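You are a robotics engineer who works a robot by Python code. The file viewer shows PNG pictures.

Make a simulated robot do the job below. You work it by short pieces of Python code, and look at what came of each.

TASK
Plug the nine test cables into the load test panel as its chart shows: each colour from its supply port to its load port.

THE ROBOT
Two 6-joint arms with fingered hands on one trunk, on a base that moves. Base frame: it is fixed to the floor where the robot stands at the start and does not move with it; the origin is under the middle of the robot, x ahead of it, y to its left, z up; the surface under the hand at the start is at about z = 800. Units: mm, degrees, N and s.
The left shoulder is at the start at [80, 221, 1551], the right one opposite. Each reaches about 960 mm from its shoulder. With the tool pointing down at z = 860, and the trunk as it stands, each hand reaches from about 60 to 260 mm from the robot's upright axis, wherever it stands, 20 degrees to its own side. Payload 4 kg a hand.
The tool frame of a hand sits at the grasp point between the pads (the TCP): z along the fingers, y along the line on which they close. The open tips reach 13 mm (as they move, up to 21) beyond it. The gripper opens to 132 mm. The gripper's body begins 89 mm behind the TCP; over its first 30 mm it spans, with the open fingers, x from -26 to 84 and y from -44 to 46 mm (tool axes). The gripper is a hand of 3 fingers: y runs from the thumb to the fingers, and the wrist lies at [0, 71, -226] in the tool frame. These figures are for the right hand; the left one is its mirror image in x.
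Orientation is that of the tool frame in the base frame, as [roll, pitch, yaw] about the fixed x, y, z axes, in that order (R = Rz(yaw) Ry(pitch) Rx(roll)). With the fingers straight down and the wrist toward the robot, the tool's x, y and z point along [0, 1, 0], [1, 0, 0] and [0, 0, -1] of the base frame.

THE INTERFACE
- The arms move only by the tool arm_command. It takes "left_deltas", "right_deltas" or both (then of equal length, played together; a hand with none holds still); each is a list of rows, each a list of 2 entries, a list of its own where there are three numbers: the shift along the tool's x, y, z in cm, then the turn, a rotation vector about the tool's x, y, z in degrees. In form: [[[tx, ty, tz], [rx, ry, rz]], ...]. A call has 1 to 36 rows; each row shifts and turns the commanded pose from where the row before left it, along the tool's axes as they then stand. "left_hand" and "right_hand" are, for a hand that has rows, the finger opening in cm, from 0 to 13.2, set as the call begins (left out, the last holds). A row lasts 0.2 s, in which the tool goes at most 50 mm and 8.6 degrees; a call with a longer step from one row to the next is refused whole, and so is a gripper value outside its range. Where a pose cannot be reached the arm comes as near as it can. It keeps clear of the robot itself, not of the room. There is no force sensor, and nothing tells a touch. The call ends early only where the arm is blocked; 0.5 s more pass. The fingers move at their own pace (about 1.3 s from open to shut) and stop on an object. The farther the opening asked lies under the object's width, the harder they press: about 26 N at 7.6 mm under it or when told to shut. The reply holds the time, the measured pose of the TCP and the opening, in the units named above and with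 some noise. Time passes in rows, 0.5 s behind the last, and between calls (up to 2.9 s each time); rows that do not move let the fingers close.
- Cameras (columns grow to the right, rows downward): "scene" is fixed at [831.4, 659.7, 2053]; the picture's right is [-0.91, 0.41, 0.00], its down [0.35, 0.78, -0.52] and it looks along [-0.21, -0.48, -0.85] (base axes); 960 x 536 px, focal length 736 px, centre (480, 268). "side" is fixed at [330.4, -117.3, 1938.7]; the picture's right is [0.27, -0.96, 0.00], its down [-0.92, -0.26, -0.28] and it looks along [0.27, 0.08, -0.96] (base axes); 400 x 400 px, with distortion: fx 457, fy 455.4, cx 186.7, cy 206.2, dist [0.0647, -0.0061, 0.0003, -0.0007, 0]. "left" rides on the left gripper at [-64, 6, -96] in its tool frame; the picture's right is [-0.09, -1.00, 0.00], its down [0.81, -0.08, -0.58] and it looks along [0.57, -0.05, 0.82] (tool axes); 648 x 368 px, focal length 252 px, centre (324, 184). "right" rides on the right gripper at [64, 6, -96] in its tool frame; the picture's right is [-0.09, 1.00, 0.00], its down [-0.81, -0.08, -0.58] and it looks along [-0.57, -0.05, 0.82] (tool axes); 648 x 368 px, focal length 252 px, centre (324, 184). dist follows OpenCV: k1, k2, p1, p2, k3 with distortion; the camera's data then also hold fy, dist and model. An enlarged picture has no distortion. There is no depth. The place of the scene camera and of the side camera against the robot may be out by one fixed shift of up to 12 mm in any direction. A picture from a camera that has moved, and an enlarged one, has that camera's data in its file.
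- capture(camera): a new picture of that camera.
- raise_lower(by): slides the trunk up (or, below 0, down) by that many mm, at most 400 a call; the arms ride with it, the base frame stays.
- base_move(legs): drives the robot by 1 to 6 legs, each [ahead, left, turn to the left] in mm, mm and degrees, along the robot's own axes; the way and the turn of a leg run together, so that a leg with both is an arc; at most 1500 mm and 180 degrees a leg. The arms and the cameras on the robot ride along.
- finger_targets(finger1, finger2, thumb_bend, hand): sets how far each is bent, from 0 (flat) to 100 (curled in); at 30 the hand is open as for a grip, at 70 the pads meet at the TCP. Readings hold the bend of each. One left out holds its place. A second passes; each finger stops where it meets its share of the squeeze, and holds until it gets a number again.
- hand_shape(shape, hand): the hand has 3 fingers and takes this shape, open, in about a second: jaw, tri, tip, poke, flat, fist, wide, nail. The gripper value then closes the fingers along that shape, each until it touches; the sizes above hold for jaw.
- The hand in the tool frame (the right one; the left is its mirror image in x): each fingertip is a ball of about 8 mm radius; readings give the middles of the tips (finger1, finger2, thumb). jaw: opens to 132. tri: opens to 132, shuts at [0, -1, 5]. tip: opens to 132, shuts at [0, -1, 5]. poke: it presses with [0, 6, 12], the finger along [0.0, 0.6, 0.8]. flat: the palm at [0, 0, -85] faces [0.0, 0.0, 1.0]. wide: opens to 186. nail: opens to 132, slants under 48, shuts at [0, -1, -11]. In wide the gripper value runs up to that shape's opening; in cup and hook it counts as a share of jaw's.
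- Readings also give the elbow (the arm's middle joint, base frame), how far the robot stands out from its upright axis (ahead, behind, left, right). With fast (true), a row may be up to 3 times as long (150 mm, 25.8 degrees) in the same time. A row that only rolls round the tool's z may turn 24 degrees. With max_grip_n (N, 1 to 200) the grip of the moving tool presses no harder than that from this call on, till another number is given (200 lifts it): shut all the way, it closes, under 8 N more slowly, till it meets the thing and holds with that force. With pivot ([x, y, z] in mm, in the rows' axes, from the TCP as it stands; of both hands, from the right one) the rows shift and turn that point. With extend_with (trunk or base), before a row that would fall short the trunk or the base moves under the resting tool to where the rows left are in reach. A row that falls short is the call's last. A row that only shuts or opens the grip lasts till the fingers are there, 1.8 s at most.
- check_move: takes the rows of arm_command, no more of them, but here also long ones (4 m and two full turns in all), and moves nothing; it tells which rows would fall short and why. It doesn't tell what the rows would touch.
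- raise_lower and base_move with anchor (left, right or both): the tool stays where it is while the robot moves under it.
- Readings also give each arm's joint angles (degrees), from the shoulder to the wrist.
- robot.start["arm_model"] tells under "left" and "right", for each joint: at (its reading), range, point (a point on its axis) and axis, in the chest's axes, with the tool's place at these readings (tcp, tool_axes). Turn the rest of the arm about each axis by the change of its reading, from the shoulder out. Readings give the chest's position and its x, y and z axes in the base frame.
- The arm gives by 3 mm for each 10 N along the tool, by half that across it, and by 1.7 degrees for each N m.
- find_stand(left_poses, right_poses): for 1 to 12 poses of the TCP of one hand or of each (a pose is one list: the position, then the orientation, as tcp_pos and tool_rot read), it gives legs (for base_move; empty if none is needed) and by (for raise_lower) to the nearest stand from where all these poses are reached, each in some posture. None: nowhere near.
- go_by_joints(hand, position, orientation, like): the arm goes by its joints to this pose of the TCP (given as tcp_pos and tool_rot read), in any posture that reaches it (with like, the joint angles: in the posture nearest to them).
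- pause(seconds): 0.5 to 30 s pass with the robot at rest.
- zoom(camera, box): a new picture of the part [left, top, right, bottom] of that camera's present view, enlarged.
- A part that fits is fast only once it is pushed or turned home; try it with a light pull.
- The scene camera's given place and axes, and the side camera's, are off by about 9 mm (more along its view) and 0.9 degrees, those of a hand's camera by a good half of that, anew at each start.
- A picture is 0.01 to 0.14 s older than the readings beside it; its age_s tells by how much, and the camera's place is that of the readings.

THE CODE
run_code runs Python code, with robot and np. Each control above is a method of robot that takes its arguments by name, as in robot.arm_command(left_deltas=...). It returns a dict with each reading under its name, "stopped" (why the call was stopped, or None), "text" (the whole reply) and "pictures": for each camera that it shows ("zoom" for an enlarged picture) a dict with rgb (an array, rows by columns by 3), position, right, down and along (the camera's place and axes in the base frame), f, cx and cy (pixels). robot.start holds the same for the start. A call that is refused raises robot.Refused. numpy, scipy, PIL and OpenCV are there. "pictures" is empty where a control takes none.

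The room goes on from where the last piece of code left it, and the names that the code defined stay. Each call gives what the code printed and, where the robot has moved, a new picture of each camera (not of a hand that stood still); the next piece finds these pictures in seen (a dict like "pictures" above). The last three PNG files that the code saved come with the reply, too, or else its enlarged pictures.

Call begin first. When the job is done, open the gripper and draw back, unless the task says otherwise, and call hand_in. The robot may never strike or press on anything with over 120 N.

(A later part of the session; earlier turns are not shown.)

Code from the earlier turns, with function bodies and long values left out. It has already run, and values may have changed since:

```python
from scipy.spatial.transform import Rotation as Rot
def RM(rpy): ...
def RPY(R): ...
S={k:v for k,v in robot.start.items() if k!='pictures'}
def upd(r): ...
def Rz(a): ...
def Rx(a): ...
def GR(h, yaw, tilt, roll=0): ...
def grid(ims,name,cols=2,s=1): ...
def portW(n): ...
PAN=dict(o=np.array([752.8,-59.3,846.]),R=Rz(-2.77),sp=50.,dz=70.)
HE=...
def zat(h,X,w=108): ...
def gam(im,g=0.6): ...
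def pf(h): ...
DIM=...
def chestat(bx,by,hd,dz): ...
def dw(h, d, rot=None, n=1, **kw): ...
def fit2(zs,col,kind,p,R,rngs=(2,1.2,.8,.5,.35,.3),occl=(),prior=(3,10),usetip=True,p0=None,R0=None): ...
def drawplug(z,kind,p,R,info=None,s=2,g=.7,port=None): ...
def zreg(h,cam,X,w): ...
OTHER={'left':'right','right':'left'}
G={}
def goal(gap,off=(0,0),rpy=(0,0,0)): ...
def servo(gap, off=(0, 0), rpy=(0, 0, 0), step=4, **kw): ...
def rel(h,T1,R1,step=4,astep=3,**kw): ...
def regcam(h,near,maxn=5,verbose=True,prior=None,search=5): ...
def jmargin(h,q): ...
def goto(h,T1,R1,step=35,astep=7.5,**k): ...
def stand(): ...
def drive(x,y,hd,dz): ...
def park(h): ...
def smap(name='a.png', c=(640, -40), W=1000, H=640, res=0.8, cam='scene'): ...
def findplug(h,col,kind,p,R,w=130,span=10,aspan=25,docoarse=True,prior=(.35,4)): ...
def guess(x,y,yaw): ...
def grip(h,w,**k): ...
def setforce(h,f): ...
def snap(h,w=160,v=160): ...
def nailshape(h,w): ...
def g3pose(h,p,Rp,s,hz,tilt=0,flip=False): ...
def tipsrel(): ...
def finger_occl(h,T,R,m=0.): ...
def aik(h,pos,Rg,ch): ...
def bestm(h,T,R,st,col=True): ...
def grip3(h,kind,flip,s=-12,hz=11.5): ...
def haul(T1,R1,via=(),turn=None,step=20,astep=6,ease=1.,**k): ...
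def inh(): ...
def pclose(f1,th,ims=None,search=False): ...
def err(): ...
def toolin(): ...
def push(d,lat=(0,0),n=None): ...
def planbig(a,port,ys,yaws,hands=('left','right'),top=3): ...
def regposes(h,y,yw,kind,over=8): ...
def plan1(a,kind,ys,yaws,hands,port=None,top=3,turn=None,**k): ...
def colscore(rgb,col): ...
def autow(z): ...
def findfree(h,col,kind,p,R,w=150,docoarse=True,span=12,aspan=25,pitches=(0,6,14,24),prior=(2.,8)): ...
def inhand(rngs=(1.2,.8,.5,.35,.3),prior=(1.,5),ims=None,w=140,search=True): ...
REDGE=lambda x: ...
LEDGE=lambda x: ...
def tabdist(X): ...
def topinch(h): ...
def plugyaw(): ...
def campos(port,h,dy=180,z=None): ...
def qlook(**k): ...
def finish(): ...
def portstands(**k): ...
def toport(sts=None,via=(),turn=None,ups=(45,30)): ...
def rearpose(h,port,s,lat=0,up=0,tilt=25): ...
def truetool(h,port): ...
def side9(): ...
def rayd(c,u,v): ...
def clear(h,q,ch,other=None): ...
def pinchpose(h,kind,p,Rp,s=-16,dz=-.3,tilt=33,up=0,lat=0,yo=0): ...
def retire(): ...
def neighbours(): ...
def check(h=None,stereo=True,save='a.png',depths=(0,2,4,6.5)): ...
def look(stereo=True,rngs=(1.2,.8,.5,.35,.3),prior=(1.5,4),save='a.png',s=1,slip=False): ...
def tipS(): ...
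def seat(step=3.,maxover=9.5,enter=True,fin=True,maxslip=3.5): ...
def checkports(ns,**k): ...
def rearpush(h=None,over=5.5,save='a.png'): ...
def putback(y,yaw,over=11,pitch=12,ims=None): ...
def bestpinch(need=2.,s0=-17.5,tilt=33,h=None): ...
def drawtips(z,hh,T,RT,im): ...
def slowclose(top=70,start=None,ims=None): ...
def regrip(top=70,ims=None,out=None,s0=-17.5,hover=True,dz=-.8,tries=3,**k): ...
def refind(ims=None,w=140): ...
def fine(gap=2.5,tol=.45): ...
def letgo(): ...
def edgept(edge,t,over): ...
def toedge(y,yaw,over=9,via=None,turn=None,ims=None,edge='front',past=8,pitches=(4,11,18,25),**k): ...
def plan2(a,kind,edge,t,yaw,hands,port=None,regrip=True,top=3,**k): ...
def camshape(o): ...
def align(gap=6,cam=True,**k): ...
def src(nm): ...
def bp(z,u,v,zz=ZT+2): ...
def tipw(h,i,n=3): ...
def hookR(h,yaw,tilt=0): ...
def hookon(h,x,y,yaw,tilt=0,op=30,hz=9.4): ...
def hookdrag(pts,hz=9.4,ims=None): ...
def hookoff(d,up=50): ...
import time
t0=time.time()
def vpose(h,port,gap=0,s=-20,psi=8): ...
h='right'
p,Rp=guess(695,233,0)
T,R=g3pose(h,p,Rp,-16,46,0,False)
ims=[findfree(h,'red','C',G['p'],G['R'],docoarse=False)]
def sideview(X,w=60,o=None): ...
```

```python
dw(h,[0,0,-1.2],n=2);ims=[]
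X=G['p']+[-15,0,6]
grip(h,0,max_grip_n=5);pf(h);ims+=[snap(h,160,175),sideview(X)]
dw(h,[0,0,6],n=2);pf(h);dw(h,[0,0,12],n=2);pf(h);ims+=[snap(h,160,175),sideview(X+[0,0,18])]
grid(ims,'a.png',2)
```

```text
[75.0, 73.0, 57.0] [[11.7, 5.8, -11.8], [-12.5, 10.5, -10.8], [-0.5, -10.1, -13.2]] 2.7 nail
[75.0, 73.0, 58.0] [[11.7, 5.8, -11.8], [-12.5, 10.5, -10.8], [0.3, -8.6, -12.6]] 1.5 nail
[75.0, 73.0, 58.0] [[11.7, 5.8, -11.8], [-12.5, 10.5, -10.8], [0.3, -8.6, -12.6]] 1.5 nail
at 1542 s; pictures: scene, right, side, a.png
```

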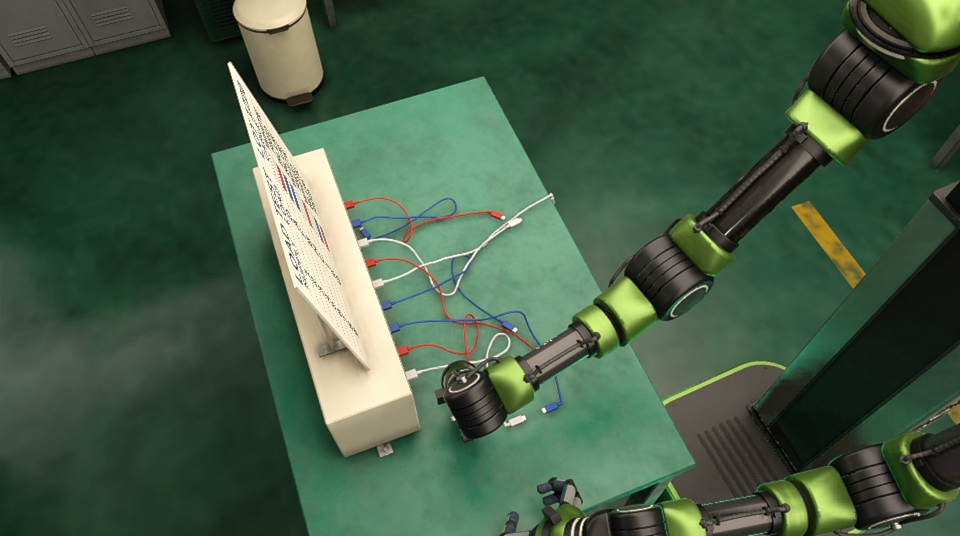

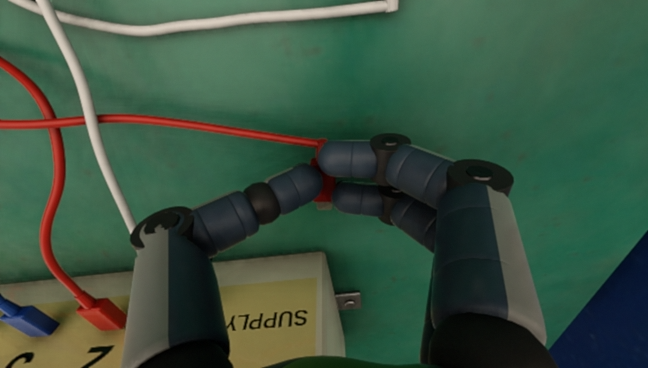

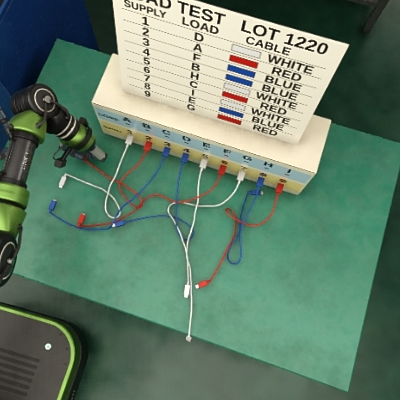

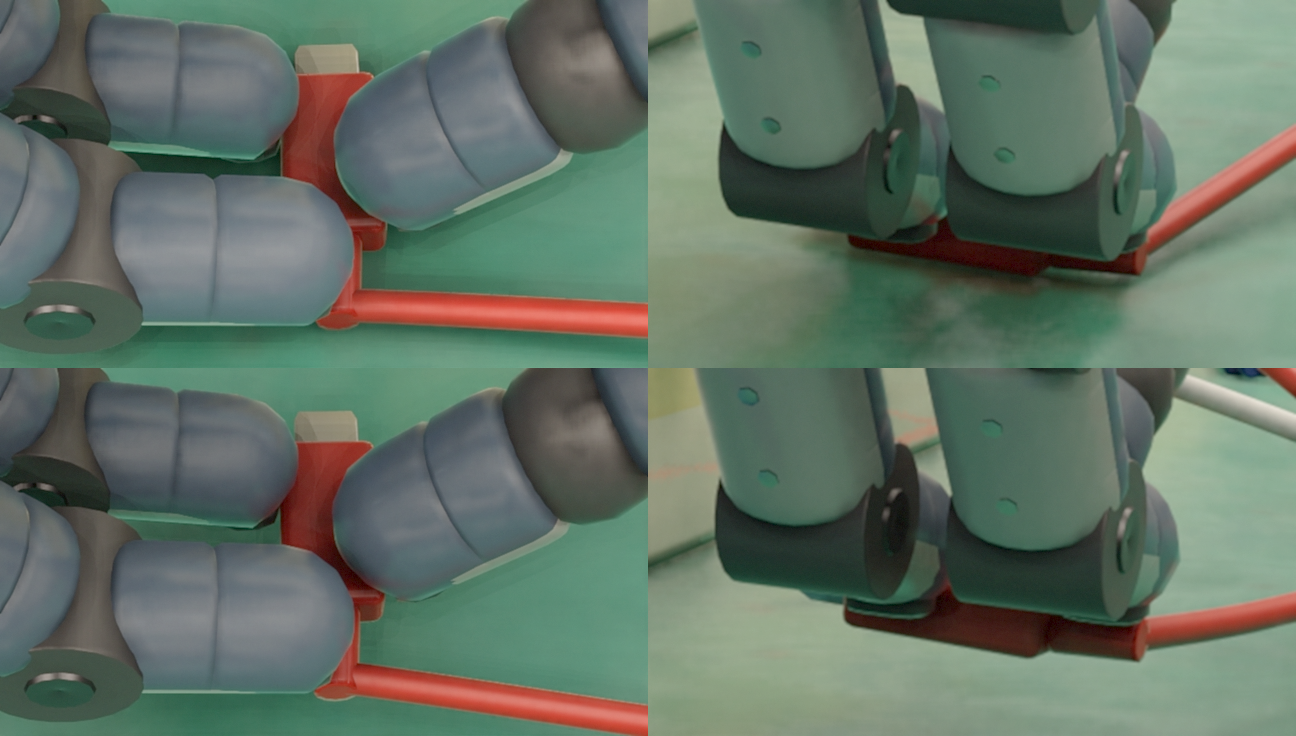

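```python
ims=[]
for f in(9,14):
    setforce(h,f);upd(robot.pause(seconds=1));pf(h);ims+=[snap(h,160,175),sideview(X+[0,0,18])]
grid(ims,'a.png',2)
```

```text
[77.0, 72.0, 59.0] [[11.7, 4.1, -13.2], [-12.4, 12.2, -9.4], [-0.5, -7.5, -13.0]] 0.0 nail
[78.0, 72.0, 59.0] [[12.5, 2.4, -14.0], [-12.4, 12.2, -9.4], [-0.5, -7.5, -13.0]] 0.0 nail
at 1545 s; pictures: scene, side, a.png
```

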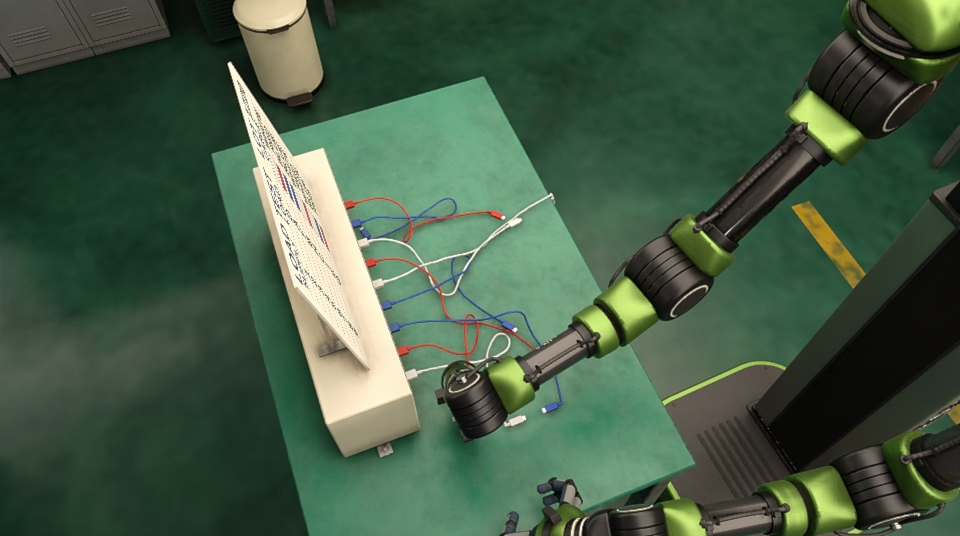

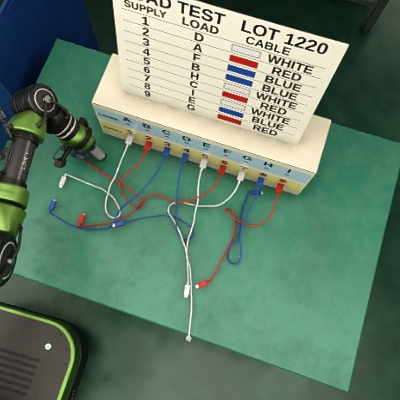

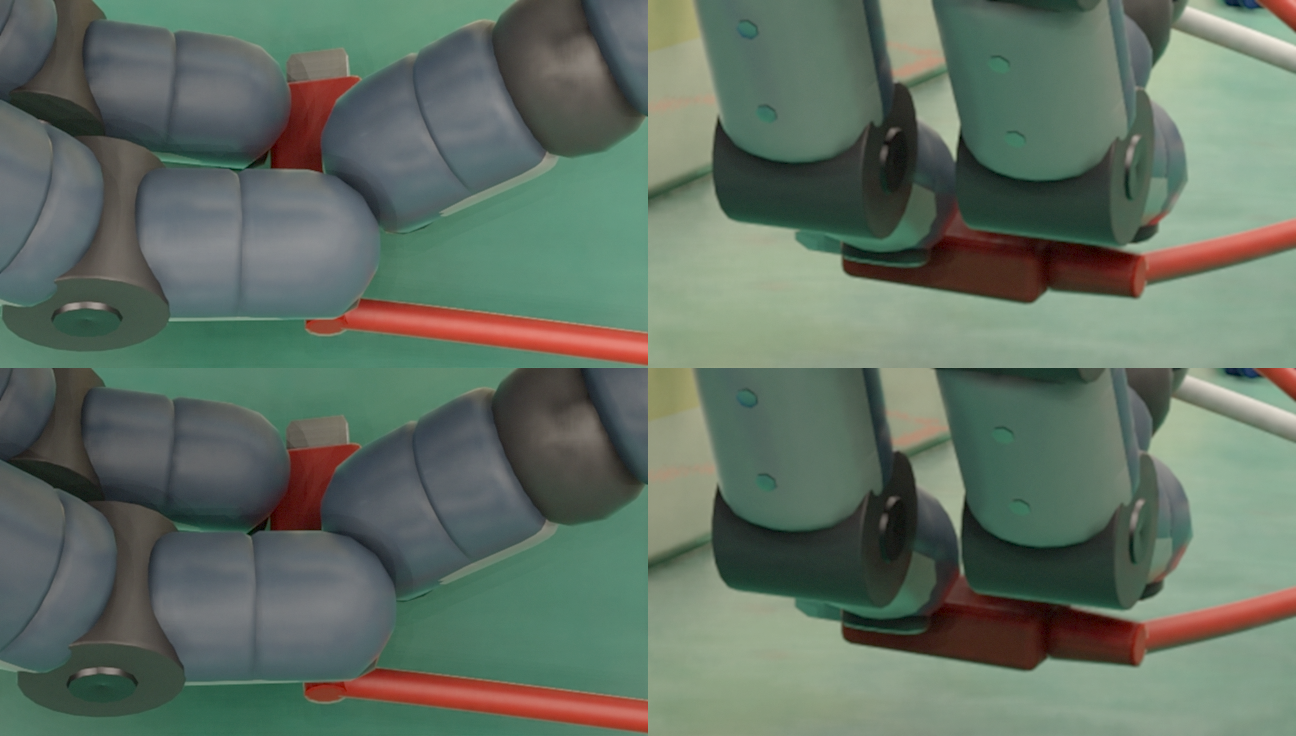

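```python
dw(h,[0,0,-16.5],n=4);grip(h,20,max_grip_n=200);dw(h,[0,0,9],n=2)
findplug(h,'red','C',G['p'],G['R'],span=5,aspan=12,w=150)
rel(h,*g3pose(h,G['p'],G['R'],-20,11,0,False),step=3)
findfree(h,'red','C',G['p'],G['R'],docoarse=False);inh();tipsrel()
tz=np.mean([(G['Rt'].T@(np.array(t)-G['pt']))[2] for t in S[h+'_fingertips'][:2]]);print(tz)
dw(h,[0,0,6.3-tz],n=2);findfree(h,'red','C',G['p'],G['R'],docoarse=False);inh();tipsrel()
X=G['p']+[-15,0,6];ims=[]
grip(h,0,max_grip_n=5);pf(h);ims+=[snap(h,160,175),sideview(X)]
dw(h,[0,0,6],n=2);pf(h);dw(h,[0,0,12],n=2);pf(h);ims+=[snap(h,160,175),sideview(X+[0,0,18])]
setforce(h,10);upd(robot.pause(seconds=1));pf(h);ims+=[snap(h,160,175),sideview(X+[0,0,18])]
grid(ims,'a.png',2)
```

```text
plug [706.19 237.35 804.43] [ 0.13 -0.03 -9.94] score 0.93 119 93 0.05 low 0.2
 plug [707.78 238.11 804.32] [  1.05  -0.01 -10.04] 117 93 0.05 rear: beyond edge 0.0, above table 3.3
 tips in plug frame [-31.49  18.13   7.85] [-6.48 18.49  5.23] [-18.48 -18.47   8.41] [70.0, 69.0, 48.0]
6.53927150960336
 plug [707.86 238.09 804.25] [ 0.88 -0.03 -9.94] 116 91 0.046 rear: beyond edge 0.0, above table 3.2
 tips in plug frame [-31.51  18.33   8.04] [-6.5  18.66  5.41] [-18.56 -18.29   8.48] [70.0, 69.0, 48.0]
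[74.0, 73.0, 57.0] [[12.2, 8.8, -11.3], [-12.2, 11.5, -11.1], [0.9, -8.8, -13.3]] 3.2 nail
[75.0, 73.0, 57.0] [[12.3, 7.3, -12.5], [-12.2, 11.5, -11.1], [0.9, -8.8, -13.3]] 3.4 nail
[75.0, 73.0, 57.0] [[12.3, 7.3, -12.5], [-12.2, 11.5, -11.1], [0.9, -8.8, -13.3]] 3.4 nail
[77.0, 73.0, 58.0] [[11.7, 3.6, -13.0], [-11.8, 10.9, -9.6], [0.9, -8.8, -13.3]] 2.4 nail
at 1555 s; pictures: scene, right, side, a.png
```

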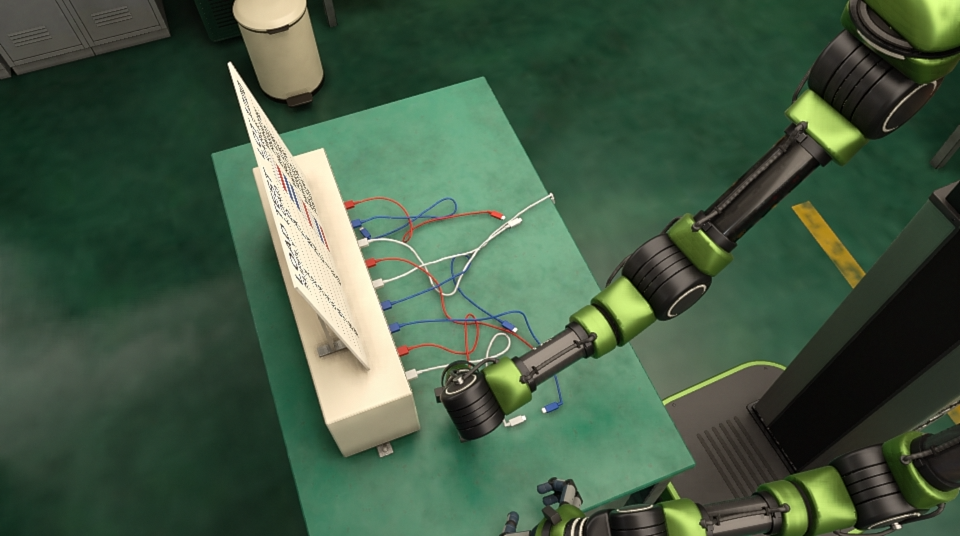

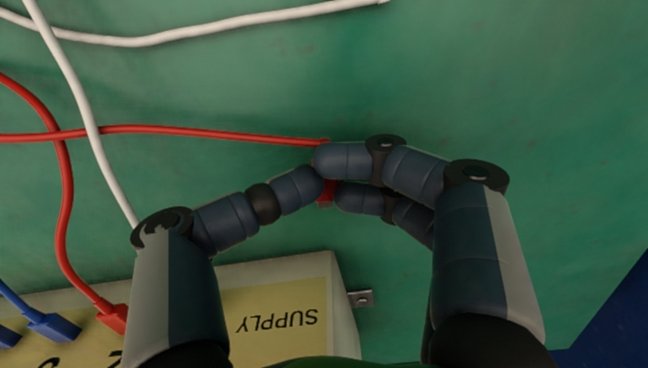

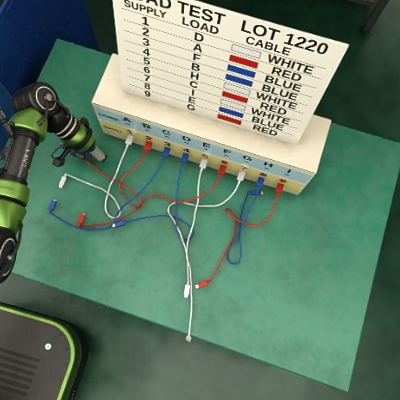

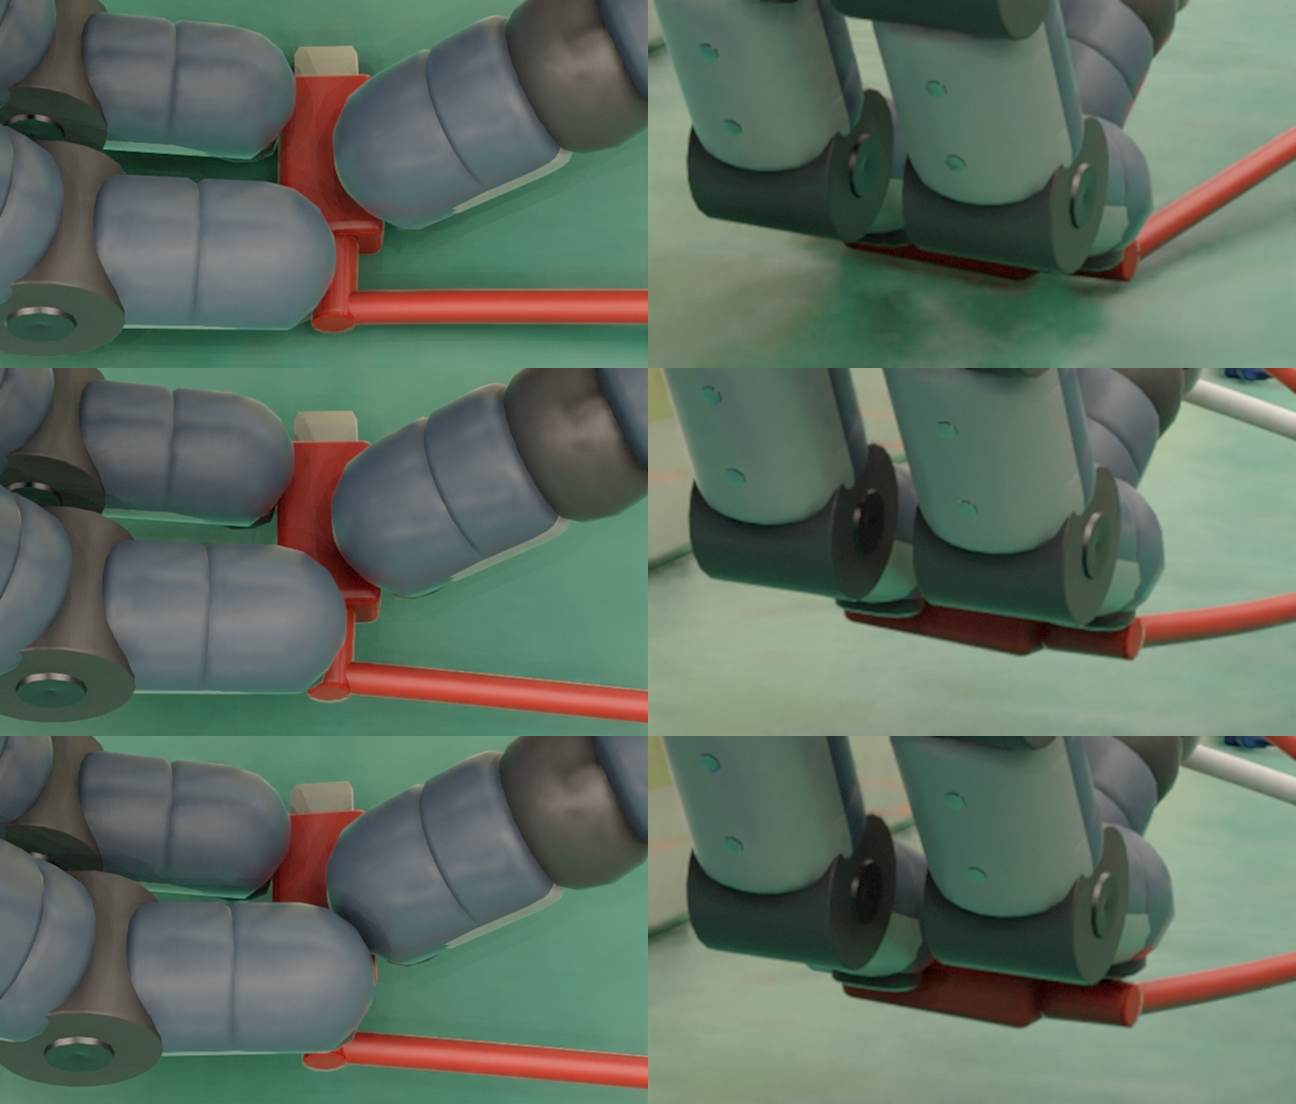

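```python
G['port']='A'
inhand(search=False,rngs=(2,1.2,.8,.5,.35,.3))
T,R=goal(40);print(RPY(R),bestm(h,T,R,tuple(stand())))
dw(h,[0,0,40],n=4)
haul(T,R,step=10);pf(h)
goto(*campos('A',h,z=895))
look(rngs=(2,1.2,.8,.5,.35,.3))
```

```text
fit 42 40 0.036 shift in hand [-0.95 -1.02 -0.35] [-4.71 -1.7  -4.37] hand tilt -2
 tips in plug frame [-29.48   2.28  10.57] [-6.69 11.55  7.13] [-17.79  -9.26   9.75] [77.0, 73.0, 58.0]
[ 176.02   -1.35 -178.45] 16.622461222675312
[77.0, 73.0, 58.0] [[11.7, 3.6, -13.0], [-12.5, 11.3, -10.4], [0.0, -9.2, -11.4]] 1.4 nail
 fit 99 71 0.038 shift in hand [ 0.74 -0.63 -1.58] [-5.13  1.99 -0.77] 
 tip rel. port (in,left,up) [-39.39  -2.16  -0.79] rpy [-5.06  1.63 -0.83]
at 1563 s; pictures: scene, right, left, side, a.png
```

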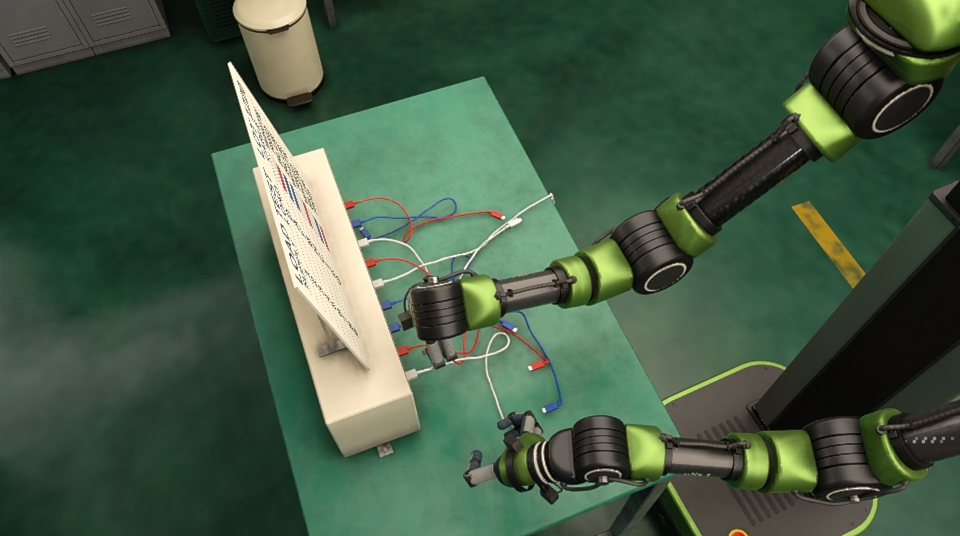

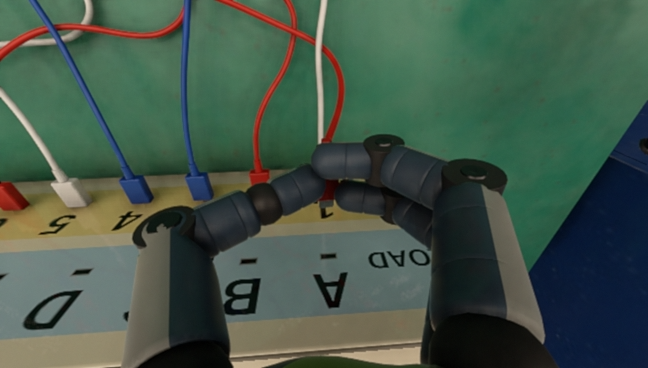

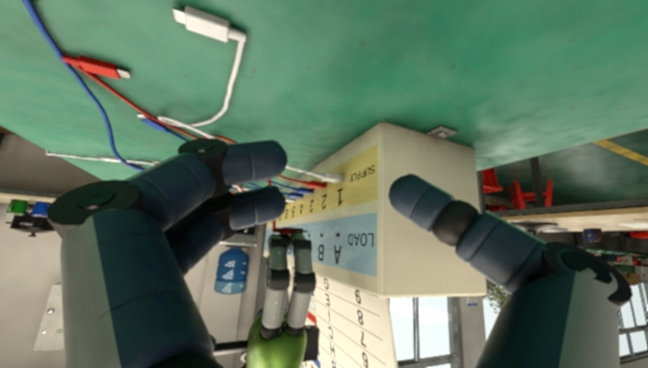

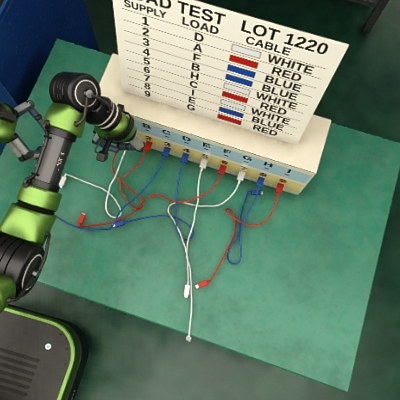

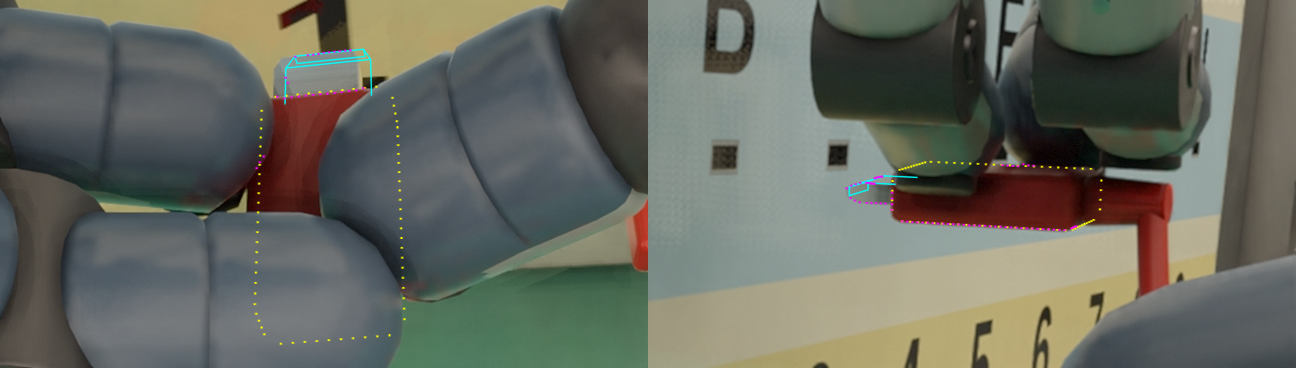

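```python
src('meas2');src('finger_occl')
zs=G['zs'];oc=finger_occl(h,G['T'],G['RT'],m=-.5);res=[]
for dy in(0,1.3,-1.3):
    for dr in(0,5,-5):
        r=fit2(zs,'red','C',G['p']+G['R']@[0,dy,0],G['R']@Rx(dr),rngs=(1.2,.8,.5,.35,.3),occl=oc,prior=(1.5,4));res.append(r)
        print(dy,dr,r[2]['n'],r[2]['inl'],r[2]['rms'],np.round(PAN['R'].T@(r[0]+r[1]@[6.5,0,0]-portW('A')),2),np.round(RPY(PAN['R'].T@r[1]),1),np.round(r[2]['sd'],2))
r=max(res,key=lambda r:r[2]['inl']);grid([drawplug(z,'C',r[0],r[1],r[2],s=1) for z in zs],'a.png',2)
```

```text
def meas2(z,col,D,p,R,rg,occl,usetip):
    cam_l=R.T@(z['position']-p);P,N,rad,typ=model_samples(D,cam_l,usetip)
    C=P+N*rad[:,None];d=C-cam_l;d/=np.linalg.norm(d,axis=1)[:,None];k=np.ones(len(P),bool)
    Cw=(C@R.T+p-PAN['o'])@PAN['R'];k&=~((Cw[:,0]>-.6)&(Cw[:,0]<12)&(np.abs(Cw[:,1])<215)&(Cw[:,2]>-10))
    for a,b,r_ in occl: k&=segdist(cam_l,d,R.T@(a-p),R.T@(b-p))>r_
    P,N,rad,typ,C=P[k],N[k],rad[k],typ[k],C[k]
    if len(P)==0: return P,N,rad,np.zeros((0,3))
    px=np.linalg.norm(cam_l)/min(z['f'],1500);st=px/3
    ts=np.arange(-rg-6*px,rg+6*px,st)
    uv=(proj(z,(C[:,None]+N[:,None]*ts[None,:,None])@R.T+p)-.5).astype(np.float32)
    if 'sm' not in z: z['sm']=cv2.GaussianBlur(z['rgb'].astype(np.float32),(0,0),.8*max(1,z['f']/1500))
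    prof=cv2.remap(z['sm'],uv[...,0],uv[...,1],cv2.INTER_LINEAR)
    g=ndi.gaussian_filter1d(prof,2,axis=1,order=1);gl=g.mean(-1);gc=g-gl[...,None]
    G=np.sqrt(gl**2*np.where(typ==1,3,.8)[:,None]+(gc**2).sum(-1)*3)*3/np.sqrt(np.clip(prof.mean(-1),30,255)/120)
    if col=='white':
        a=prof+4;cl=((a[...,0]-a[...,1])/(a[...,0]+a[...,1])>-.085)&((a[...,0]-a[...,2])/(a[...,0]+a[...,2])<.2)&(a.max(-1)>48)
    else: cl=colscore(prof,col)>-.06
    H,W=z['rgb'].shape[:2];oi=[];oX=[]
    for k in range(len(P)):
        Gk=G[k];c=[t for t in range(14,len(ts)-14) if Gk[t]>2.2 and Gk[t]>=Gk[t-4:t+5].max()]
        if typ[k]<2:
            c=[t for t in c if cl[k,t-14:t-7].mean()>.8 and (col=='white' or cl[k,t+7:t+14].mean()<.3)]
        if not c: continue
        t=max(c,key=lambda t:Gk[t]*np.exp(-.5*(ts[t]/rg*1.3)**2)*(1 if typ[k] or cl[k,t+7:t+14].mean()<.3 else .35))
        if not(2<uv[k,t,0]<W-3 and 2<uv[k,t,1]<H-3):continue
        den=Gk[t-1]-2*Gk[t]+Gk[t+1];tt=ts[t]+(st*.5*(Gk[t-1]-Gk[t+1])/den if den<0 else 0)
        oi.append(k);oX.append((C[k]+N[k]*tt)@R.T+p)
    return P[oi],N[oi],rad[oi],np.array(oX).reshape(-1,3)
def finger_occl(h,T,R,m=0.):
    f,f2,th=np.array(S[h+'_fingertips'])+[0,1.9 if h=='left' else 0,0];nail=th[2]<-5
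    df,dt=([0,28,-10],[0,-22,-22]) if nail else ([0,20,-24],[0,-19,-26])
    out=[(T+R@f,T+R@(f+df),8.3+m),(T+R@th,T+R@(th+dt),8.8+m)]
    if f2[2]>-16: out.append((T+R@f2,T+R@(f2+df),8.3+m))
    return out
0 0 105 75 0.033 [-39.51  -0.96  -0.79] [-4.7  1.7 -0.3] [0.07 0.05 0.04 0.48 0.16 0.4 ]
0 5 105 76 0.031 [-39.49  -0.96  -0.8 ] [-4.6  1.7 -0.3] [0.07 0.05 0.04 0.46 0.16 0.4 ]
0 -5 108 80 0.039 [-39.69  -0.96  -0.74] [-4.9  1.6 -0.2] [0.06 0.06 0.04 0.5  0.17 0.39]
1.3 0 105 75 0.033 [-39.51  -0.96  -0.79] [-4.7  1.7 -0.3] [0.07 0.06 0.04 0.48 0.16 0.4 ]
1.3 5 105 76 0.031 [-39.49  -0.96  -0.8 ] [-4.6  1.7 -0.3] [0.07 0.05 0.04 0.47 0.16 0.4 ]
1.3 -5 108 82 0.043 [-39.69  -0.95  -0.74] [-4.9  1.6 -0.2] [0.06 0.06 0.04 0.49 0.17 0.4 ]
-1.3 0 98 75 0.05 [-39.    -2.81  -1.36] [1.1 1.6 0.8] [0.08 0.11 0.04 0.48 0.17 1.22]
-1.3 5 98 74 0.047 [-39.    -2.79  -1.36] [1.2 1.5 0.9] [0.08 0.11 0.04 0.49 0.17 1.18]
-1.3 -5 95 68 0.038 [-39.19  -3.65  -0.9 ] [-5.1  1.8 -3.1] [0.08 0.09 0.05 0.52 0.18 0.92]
at 1563 s; pictures: a.png
```

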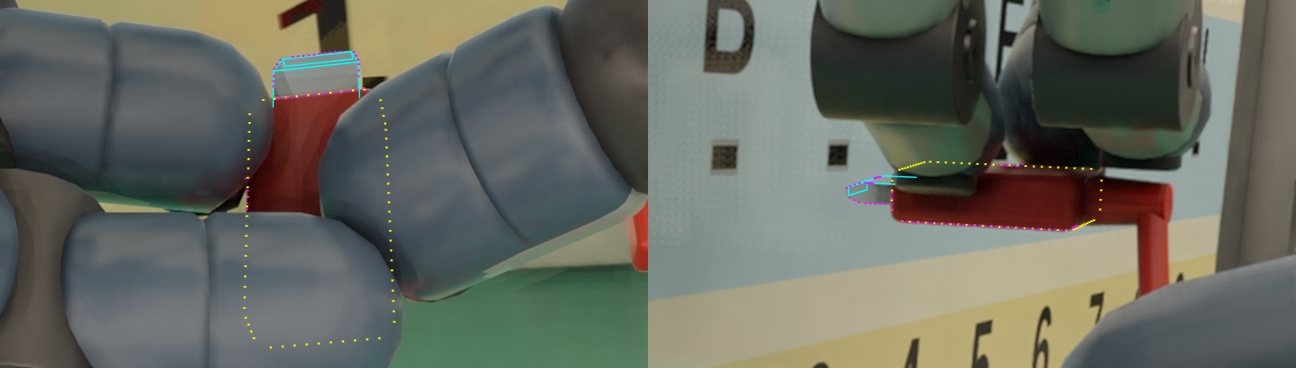

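```python
open('ins15.py','w').write('''
def look3(save='a.png',starts=((0,0),(1.2,0),(-1.2,0)),rngs=(1.2,.8,.5,.35,.3),prior=(1.5,3),quiet=False,slip=False):
    h=G['h'];o=OTHER[h];near=portW(G['port']);cam=regcam(h,near,verbose=False);RT=cam[1]@HE[h][1].T;T=cam[0]-RT@HE[h][0]
    p=T+RT@G['pt'];R=RT@G['Rt'];zs=[zreg(h,cam,p+R@[-5,0,0],116),zreg(o,regcam(o,near,verbose=False),p+R@[-10,0,0],G.get('w2',72))];best=None
    oc=finger_occl(h,T,RT,m=-.5);C=[(p+R@[0,a,b],R) for a,b in starts]+([(G['p'],G['R']),((p+G['p'])/2,G['R'])] if slip else [])
    for p1,R1 in C:
        r=fit2(zs,G['col'],'C',p1,R1,rngs=rngs,occl=oc,prior=prior)
        if best is None or r[2]['inl']>best[2]['inl']+1: best=r
    p,R,inf=best;pt,Rt=RT.T@(p-T),RT.T@R;sh=G['Rt'].T@(pt-G['pt']);ro=Rot.from_matrix(G['Rt'].T@Rt).as_rotvec(degrees=True)
    G.update(pt=pt,Rt=Rt,p=p,R=R,T=T,RT=RT,zs=zs,inf=inf);e,a=err()
    if not quiet: print(' fit',inf['n'],inf['inl'],'tip',np.round(e,2),'rpy',np.round(a,1),'in hand',np.round(sh,1),np.round(ro,1))
    ims=[drawplug(z,'C',p,R,inf,s=1,port=G['port']) for z in zs]
    if save: grid(ims,save,2)
    return ims
def maxdepth():
    h=G['h'];f,f2,th=np.array(S[h+'_fingertips'])+[0,1.9 if h=='left' else 0,0]
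    P=[(f2,8),(f2+[0,28,-10],9.7),(f2+[0,40,-38],10.5),(th,8),(th+[0,-22,-22],10),(th+[0,-42,-40],12)]
    return np.round([6.5-((G['Rt'].T@(x-G['pt']))[0]+r) for x,r in P],1)
''');exec(open('ins15.py').read())
ims=look3(save=None);servo(14,step=6);look3(save=None);servo(5,step=3);look3();print(maxdepth())
```

```text
fit 106 90 tip [-39.29  -0.62  -1.27] rpy [1.6 1.4 4.2] in hand [ 0.1  1.  -0.4] [ 6.5 -0.4  5. ]
 fit 113 89 tip [-13.85   0.73   0.15] rpy [ 2.1 -1.1 -1.5] in hand [-0.3 -0.4  0.5] [ 2.1 -1.1 -1.4]
 fit 103 90 tip [-5.32  0.34  0.58] rpy [ 1.7 -0.3  0.5] in hand [ 0.1 -0.1  0. ] [ 1.8 -0.3  0.4]
[ 5.   3.7  2.6 16.6 13.7 11. ]
at 1566 s; pictures: scene, right, side, a.png
```

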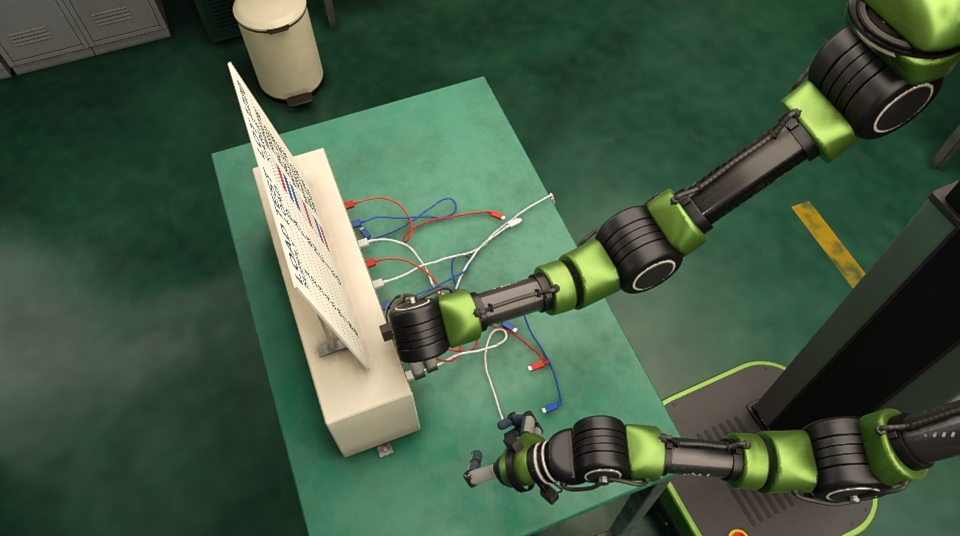

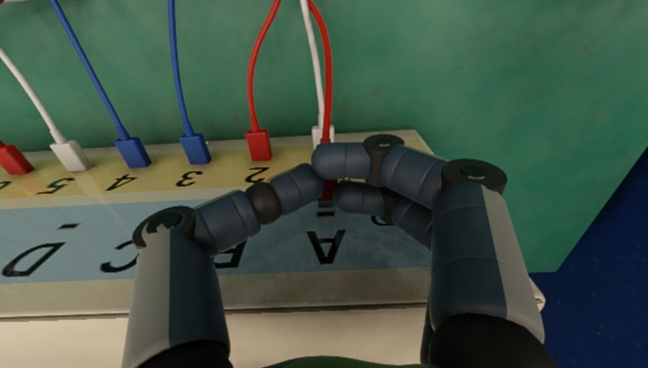

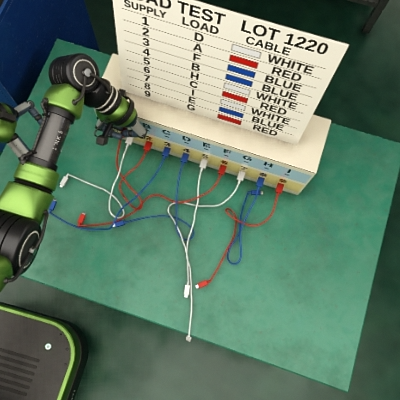

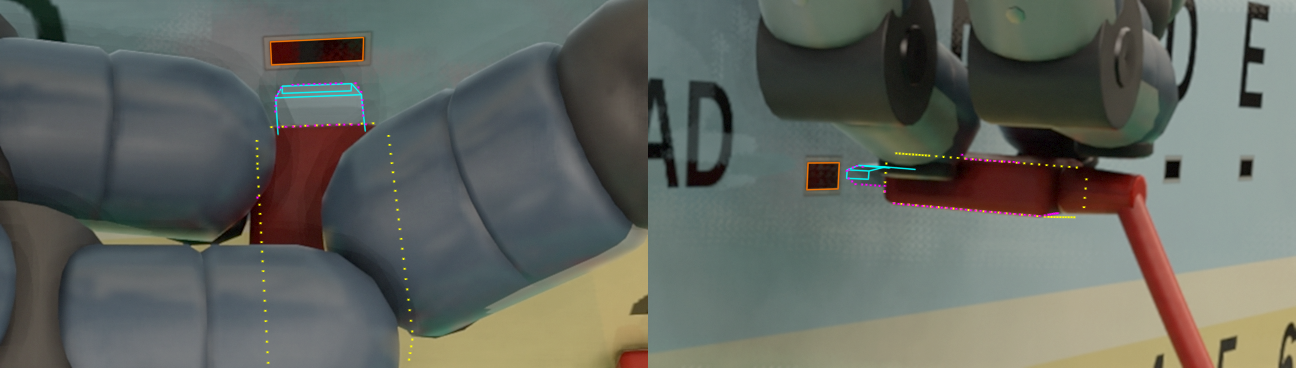

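```python
def campos3(port,h,dy=150,dz=-68,tilt=50,back=75):
    o=OTHER[h];sg=1 if o=='left' else -1;X=portW(port)
    return o,np.array([X[0]-back+sg*8,X[1]+sg*dy,X[2]+dz]),GR(o,-72*sg-3,tilt)
o,T,R=campos3('A',h);print(bestm(o,T,R,tuple(stand())))
goto(o,T,R,mt=20)
def orient3(**k):
    pt0,Rt0=G['pt'].copy(),G['Rt'].copy();look3(save=None,quiet=True);zs=G['zs'];oc=finger_occl(G['h'],G['T'],G['RT'],m=-.5);res=[];tip=G['p']+G['R']@[3,0,0]
    for dr,dy in((0,0),(6,3),(-6,-3),(0,4),(0,-4),(-11,-5),(11,5)):
        R1=G['R']@RM([dr,0,dy]);r=fit2(zs,G['col'],'C',tip-R1@[3,0,0],R1,rngs=(1.2,.8,.5,.35,.3),occl=oc,prior=(1.5,6));res.append(r)
        print(dr,dy,r[2]['n'],r[2]['inl'],r[2]['rms'],np.round(PAN['R'].T@(r[0]+r[1]@[6.5,0,0]-portW(G['port'])),2),np.round(RPY(PAN['R'].T@r[1]),1))
    p,R,inf=max(res,key=lambda r:r[2]['inl']-r[2]['rms']*50);G.update(p=p,R=R,inf=inf);inh();grid([drawplug(z,'C',p,R,inf,s=1,port=G['port']) for z in zs],'a.png',2)
orient3()
```

```text
6.577557807511198
0 0 128 113 0.048 [-5.08 -1.03  2.37] [10.6 -2.6 -1.8]
6 3 128 113 0.048 [-5.08 -1.03  2.37] [10.6 -2.6 -1.8]
-6 -3 128 112 0.047 [-5.08 -1.03  2.37] [10.5 -2.6 -1.8]
0 4 128 112 0.047 [-5.08 -1.02  2.37] [10.6 -2.6 -1.8]
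0 -4 129 114 0.049 [-5.08 -1.03  2.37] [10.6 -2.6 -1.8]
-11 -5 129 114 0.048 [-5.08 -1.03  2.37] [10.5 -2.6 -1.8]
11 5 128 113 0.048 [-5.08 -1.02  2.37] [10.6 -2.6 -1.8]
at 1567 s; pictures: scene, left, side, a.png
```

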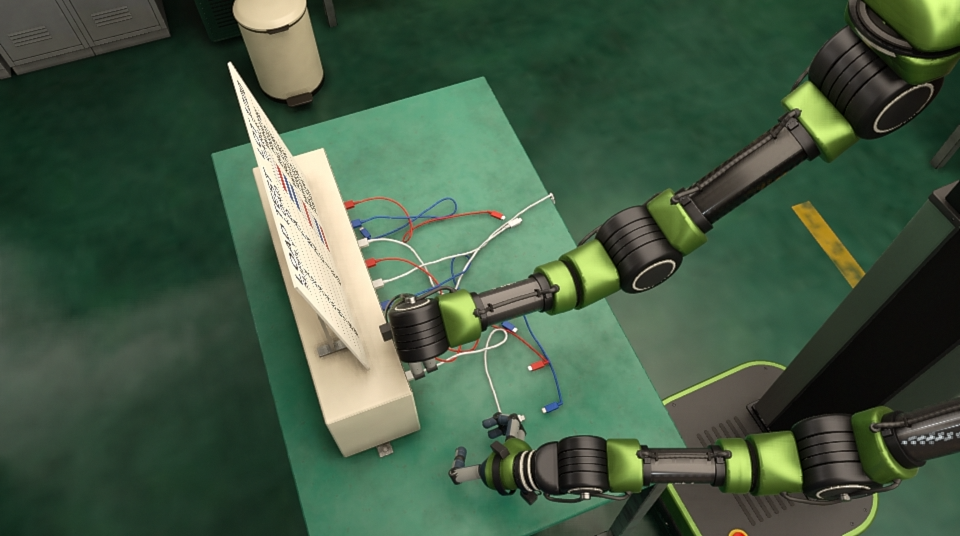

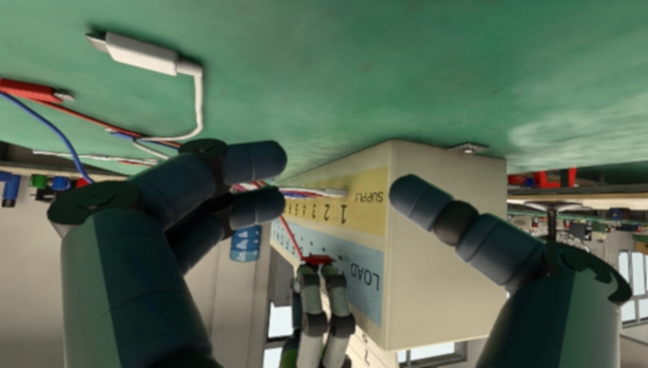

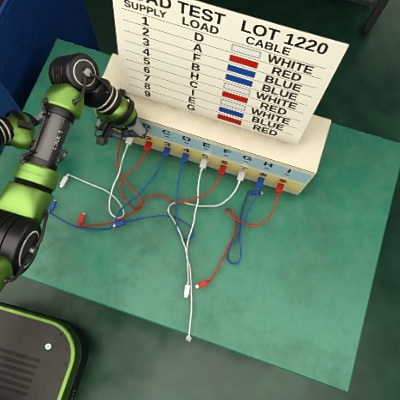

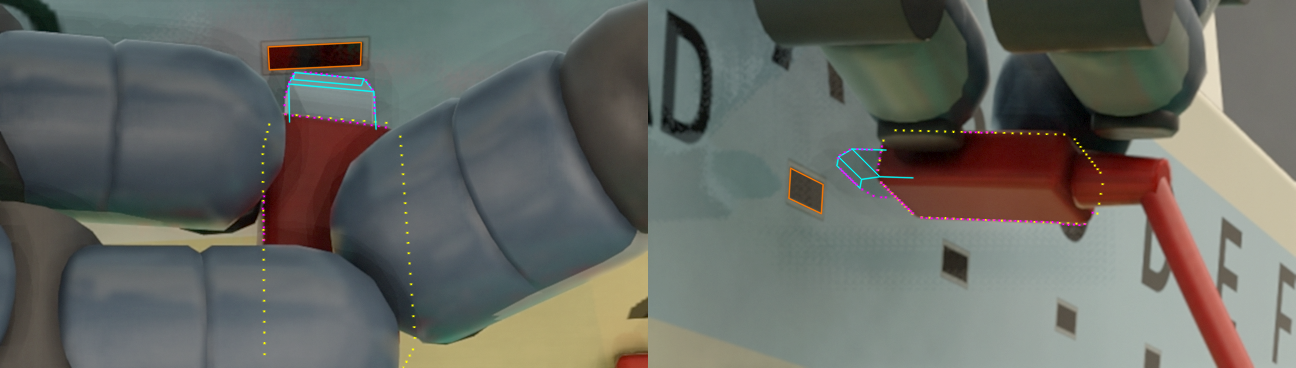

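```python
for k in range(5):
    upd(robot.pause(seconds=.7));look3(save='a.png' if k==4 else None,prior=(1.5,6));pf(h)
```

```text
fit 123 99 tip [-5.04 -1.67  3.27] rpy [ 9.6 -8.  -4.5] in hand [ 0.1 -0.2  0.4] [-1.2 -5.8 -1.7]
[77.0, 73.0, 59.0] [[12.6, 2.0, -12.8], [-12.4, 10.3, -10.0], [0.1, -9.0, -11.3]] 0.1 nail
 fit 110 88 tip [-5.   -1.47  3.  ] rpy [ 7.8 -7.8 -4.6] in hand [-0.   0.2 -0.1] [-1.8  0.2 -0.1]
[77.0, 73.0, 59.0] [[12.6, 2.0, -12.8], [-12.4, 10.3, -10.0], [0.1, -9.0, -11.3]] 0.1 nail
 fit 111 90 tip [-5.   -1.5   3.09] rpy [ 7.9 -7.6 -4.8] in hand [-0.   0.   0.1] [ 0.1  0.2 -0.2]
[77.0, 73.0, 59.0] [[12.6, 2.0, -12.8], [-12.4, 10.3, -10.0], [0.1, -9.0, -11.3]] 0.1 nail
 fit 83 68 tip [-2.52 -0.82  0.72] rpy [-12.   -0.1 -11.1] in hand [ 2.2  1.3 -2.1] [-20.3   7.7  -6.1]
[77.0, 72.0, 59.0] [[12.6, 2.0, -12.8], [-12.5, 11.6, -9.5], [0.2, -7.7, -13.3]] 0.1 nail
 fit 11 9 tip [-3.46  0.39  0.63] rpy [-12.7  -0.1  -9.3] in hand [-1.2  0.8  0.1] [-0.7 -0.4  1.8]
[77.0, 77.0, 62.0] [[12.2, 3.4, -11.3], [-12.7, 4.3, -11.8], [-0.3, -3.8, -12.3]] 0.1 nail
at 1574 s; pictures: scene, side, a.png
```

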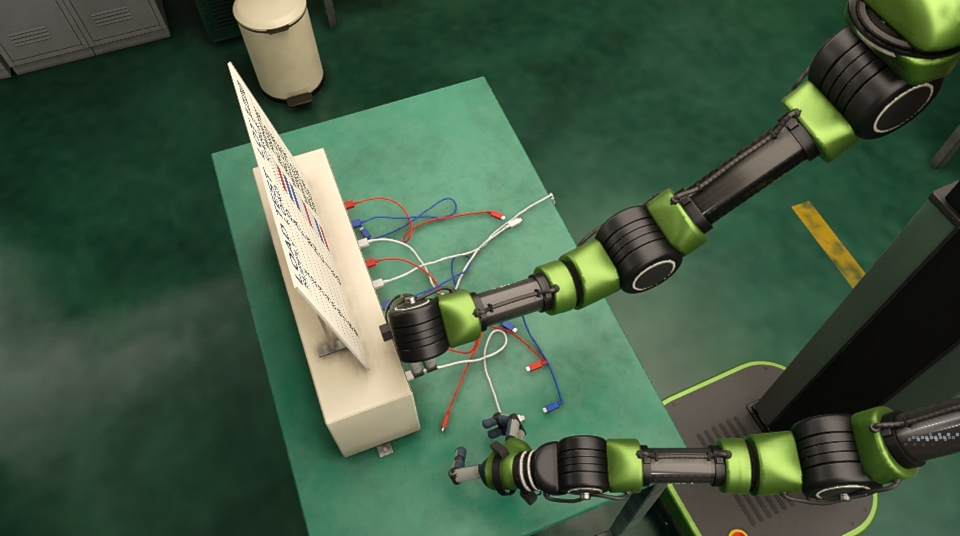

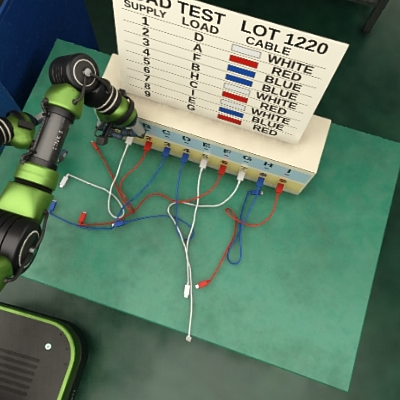

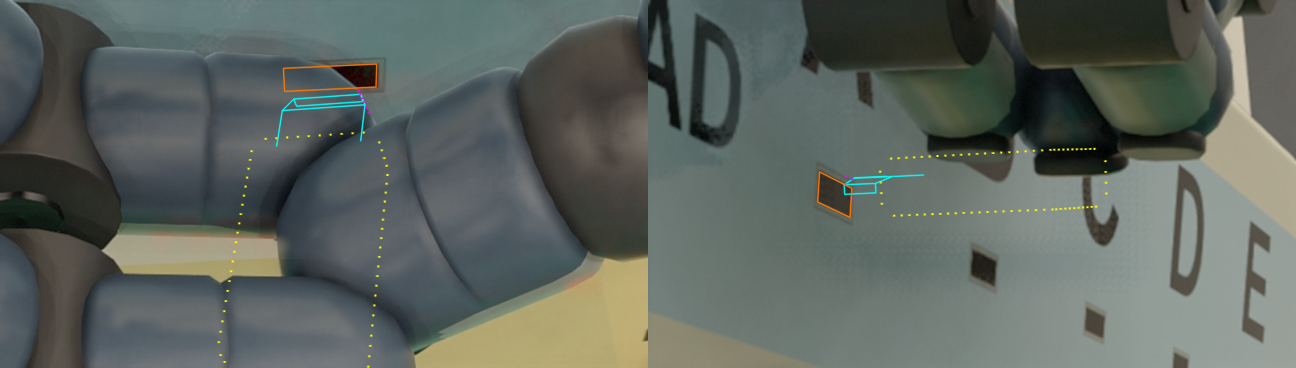

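```python
dw(h,[-50,0,10],n=3);grip(h,24,max_grip_n=200);dw('left',[0,20,40],n=2)
park('right');park('left')
r=smap(c=(600,170),W=460,H=340,res=.4)
```

```text
at 1587 s; pictures: scene, right, left, side, a.png
```

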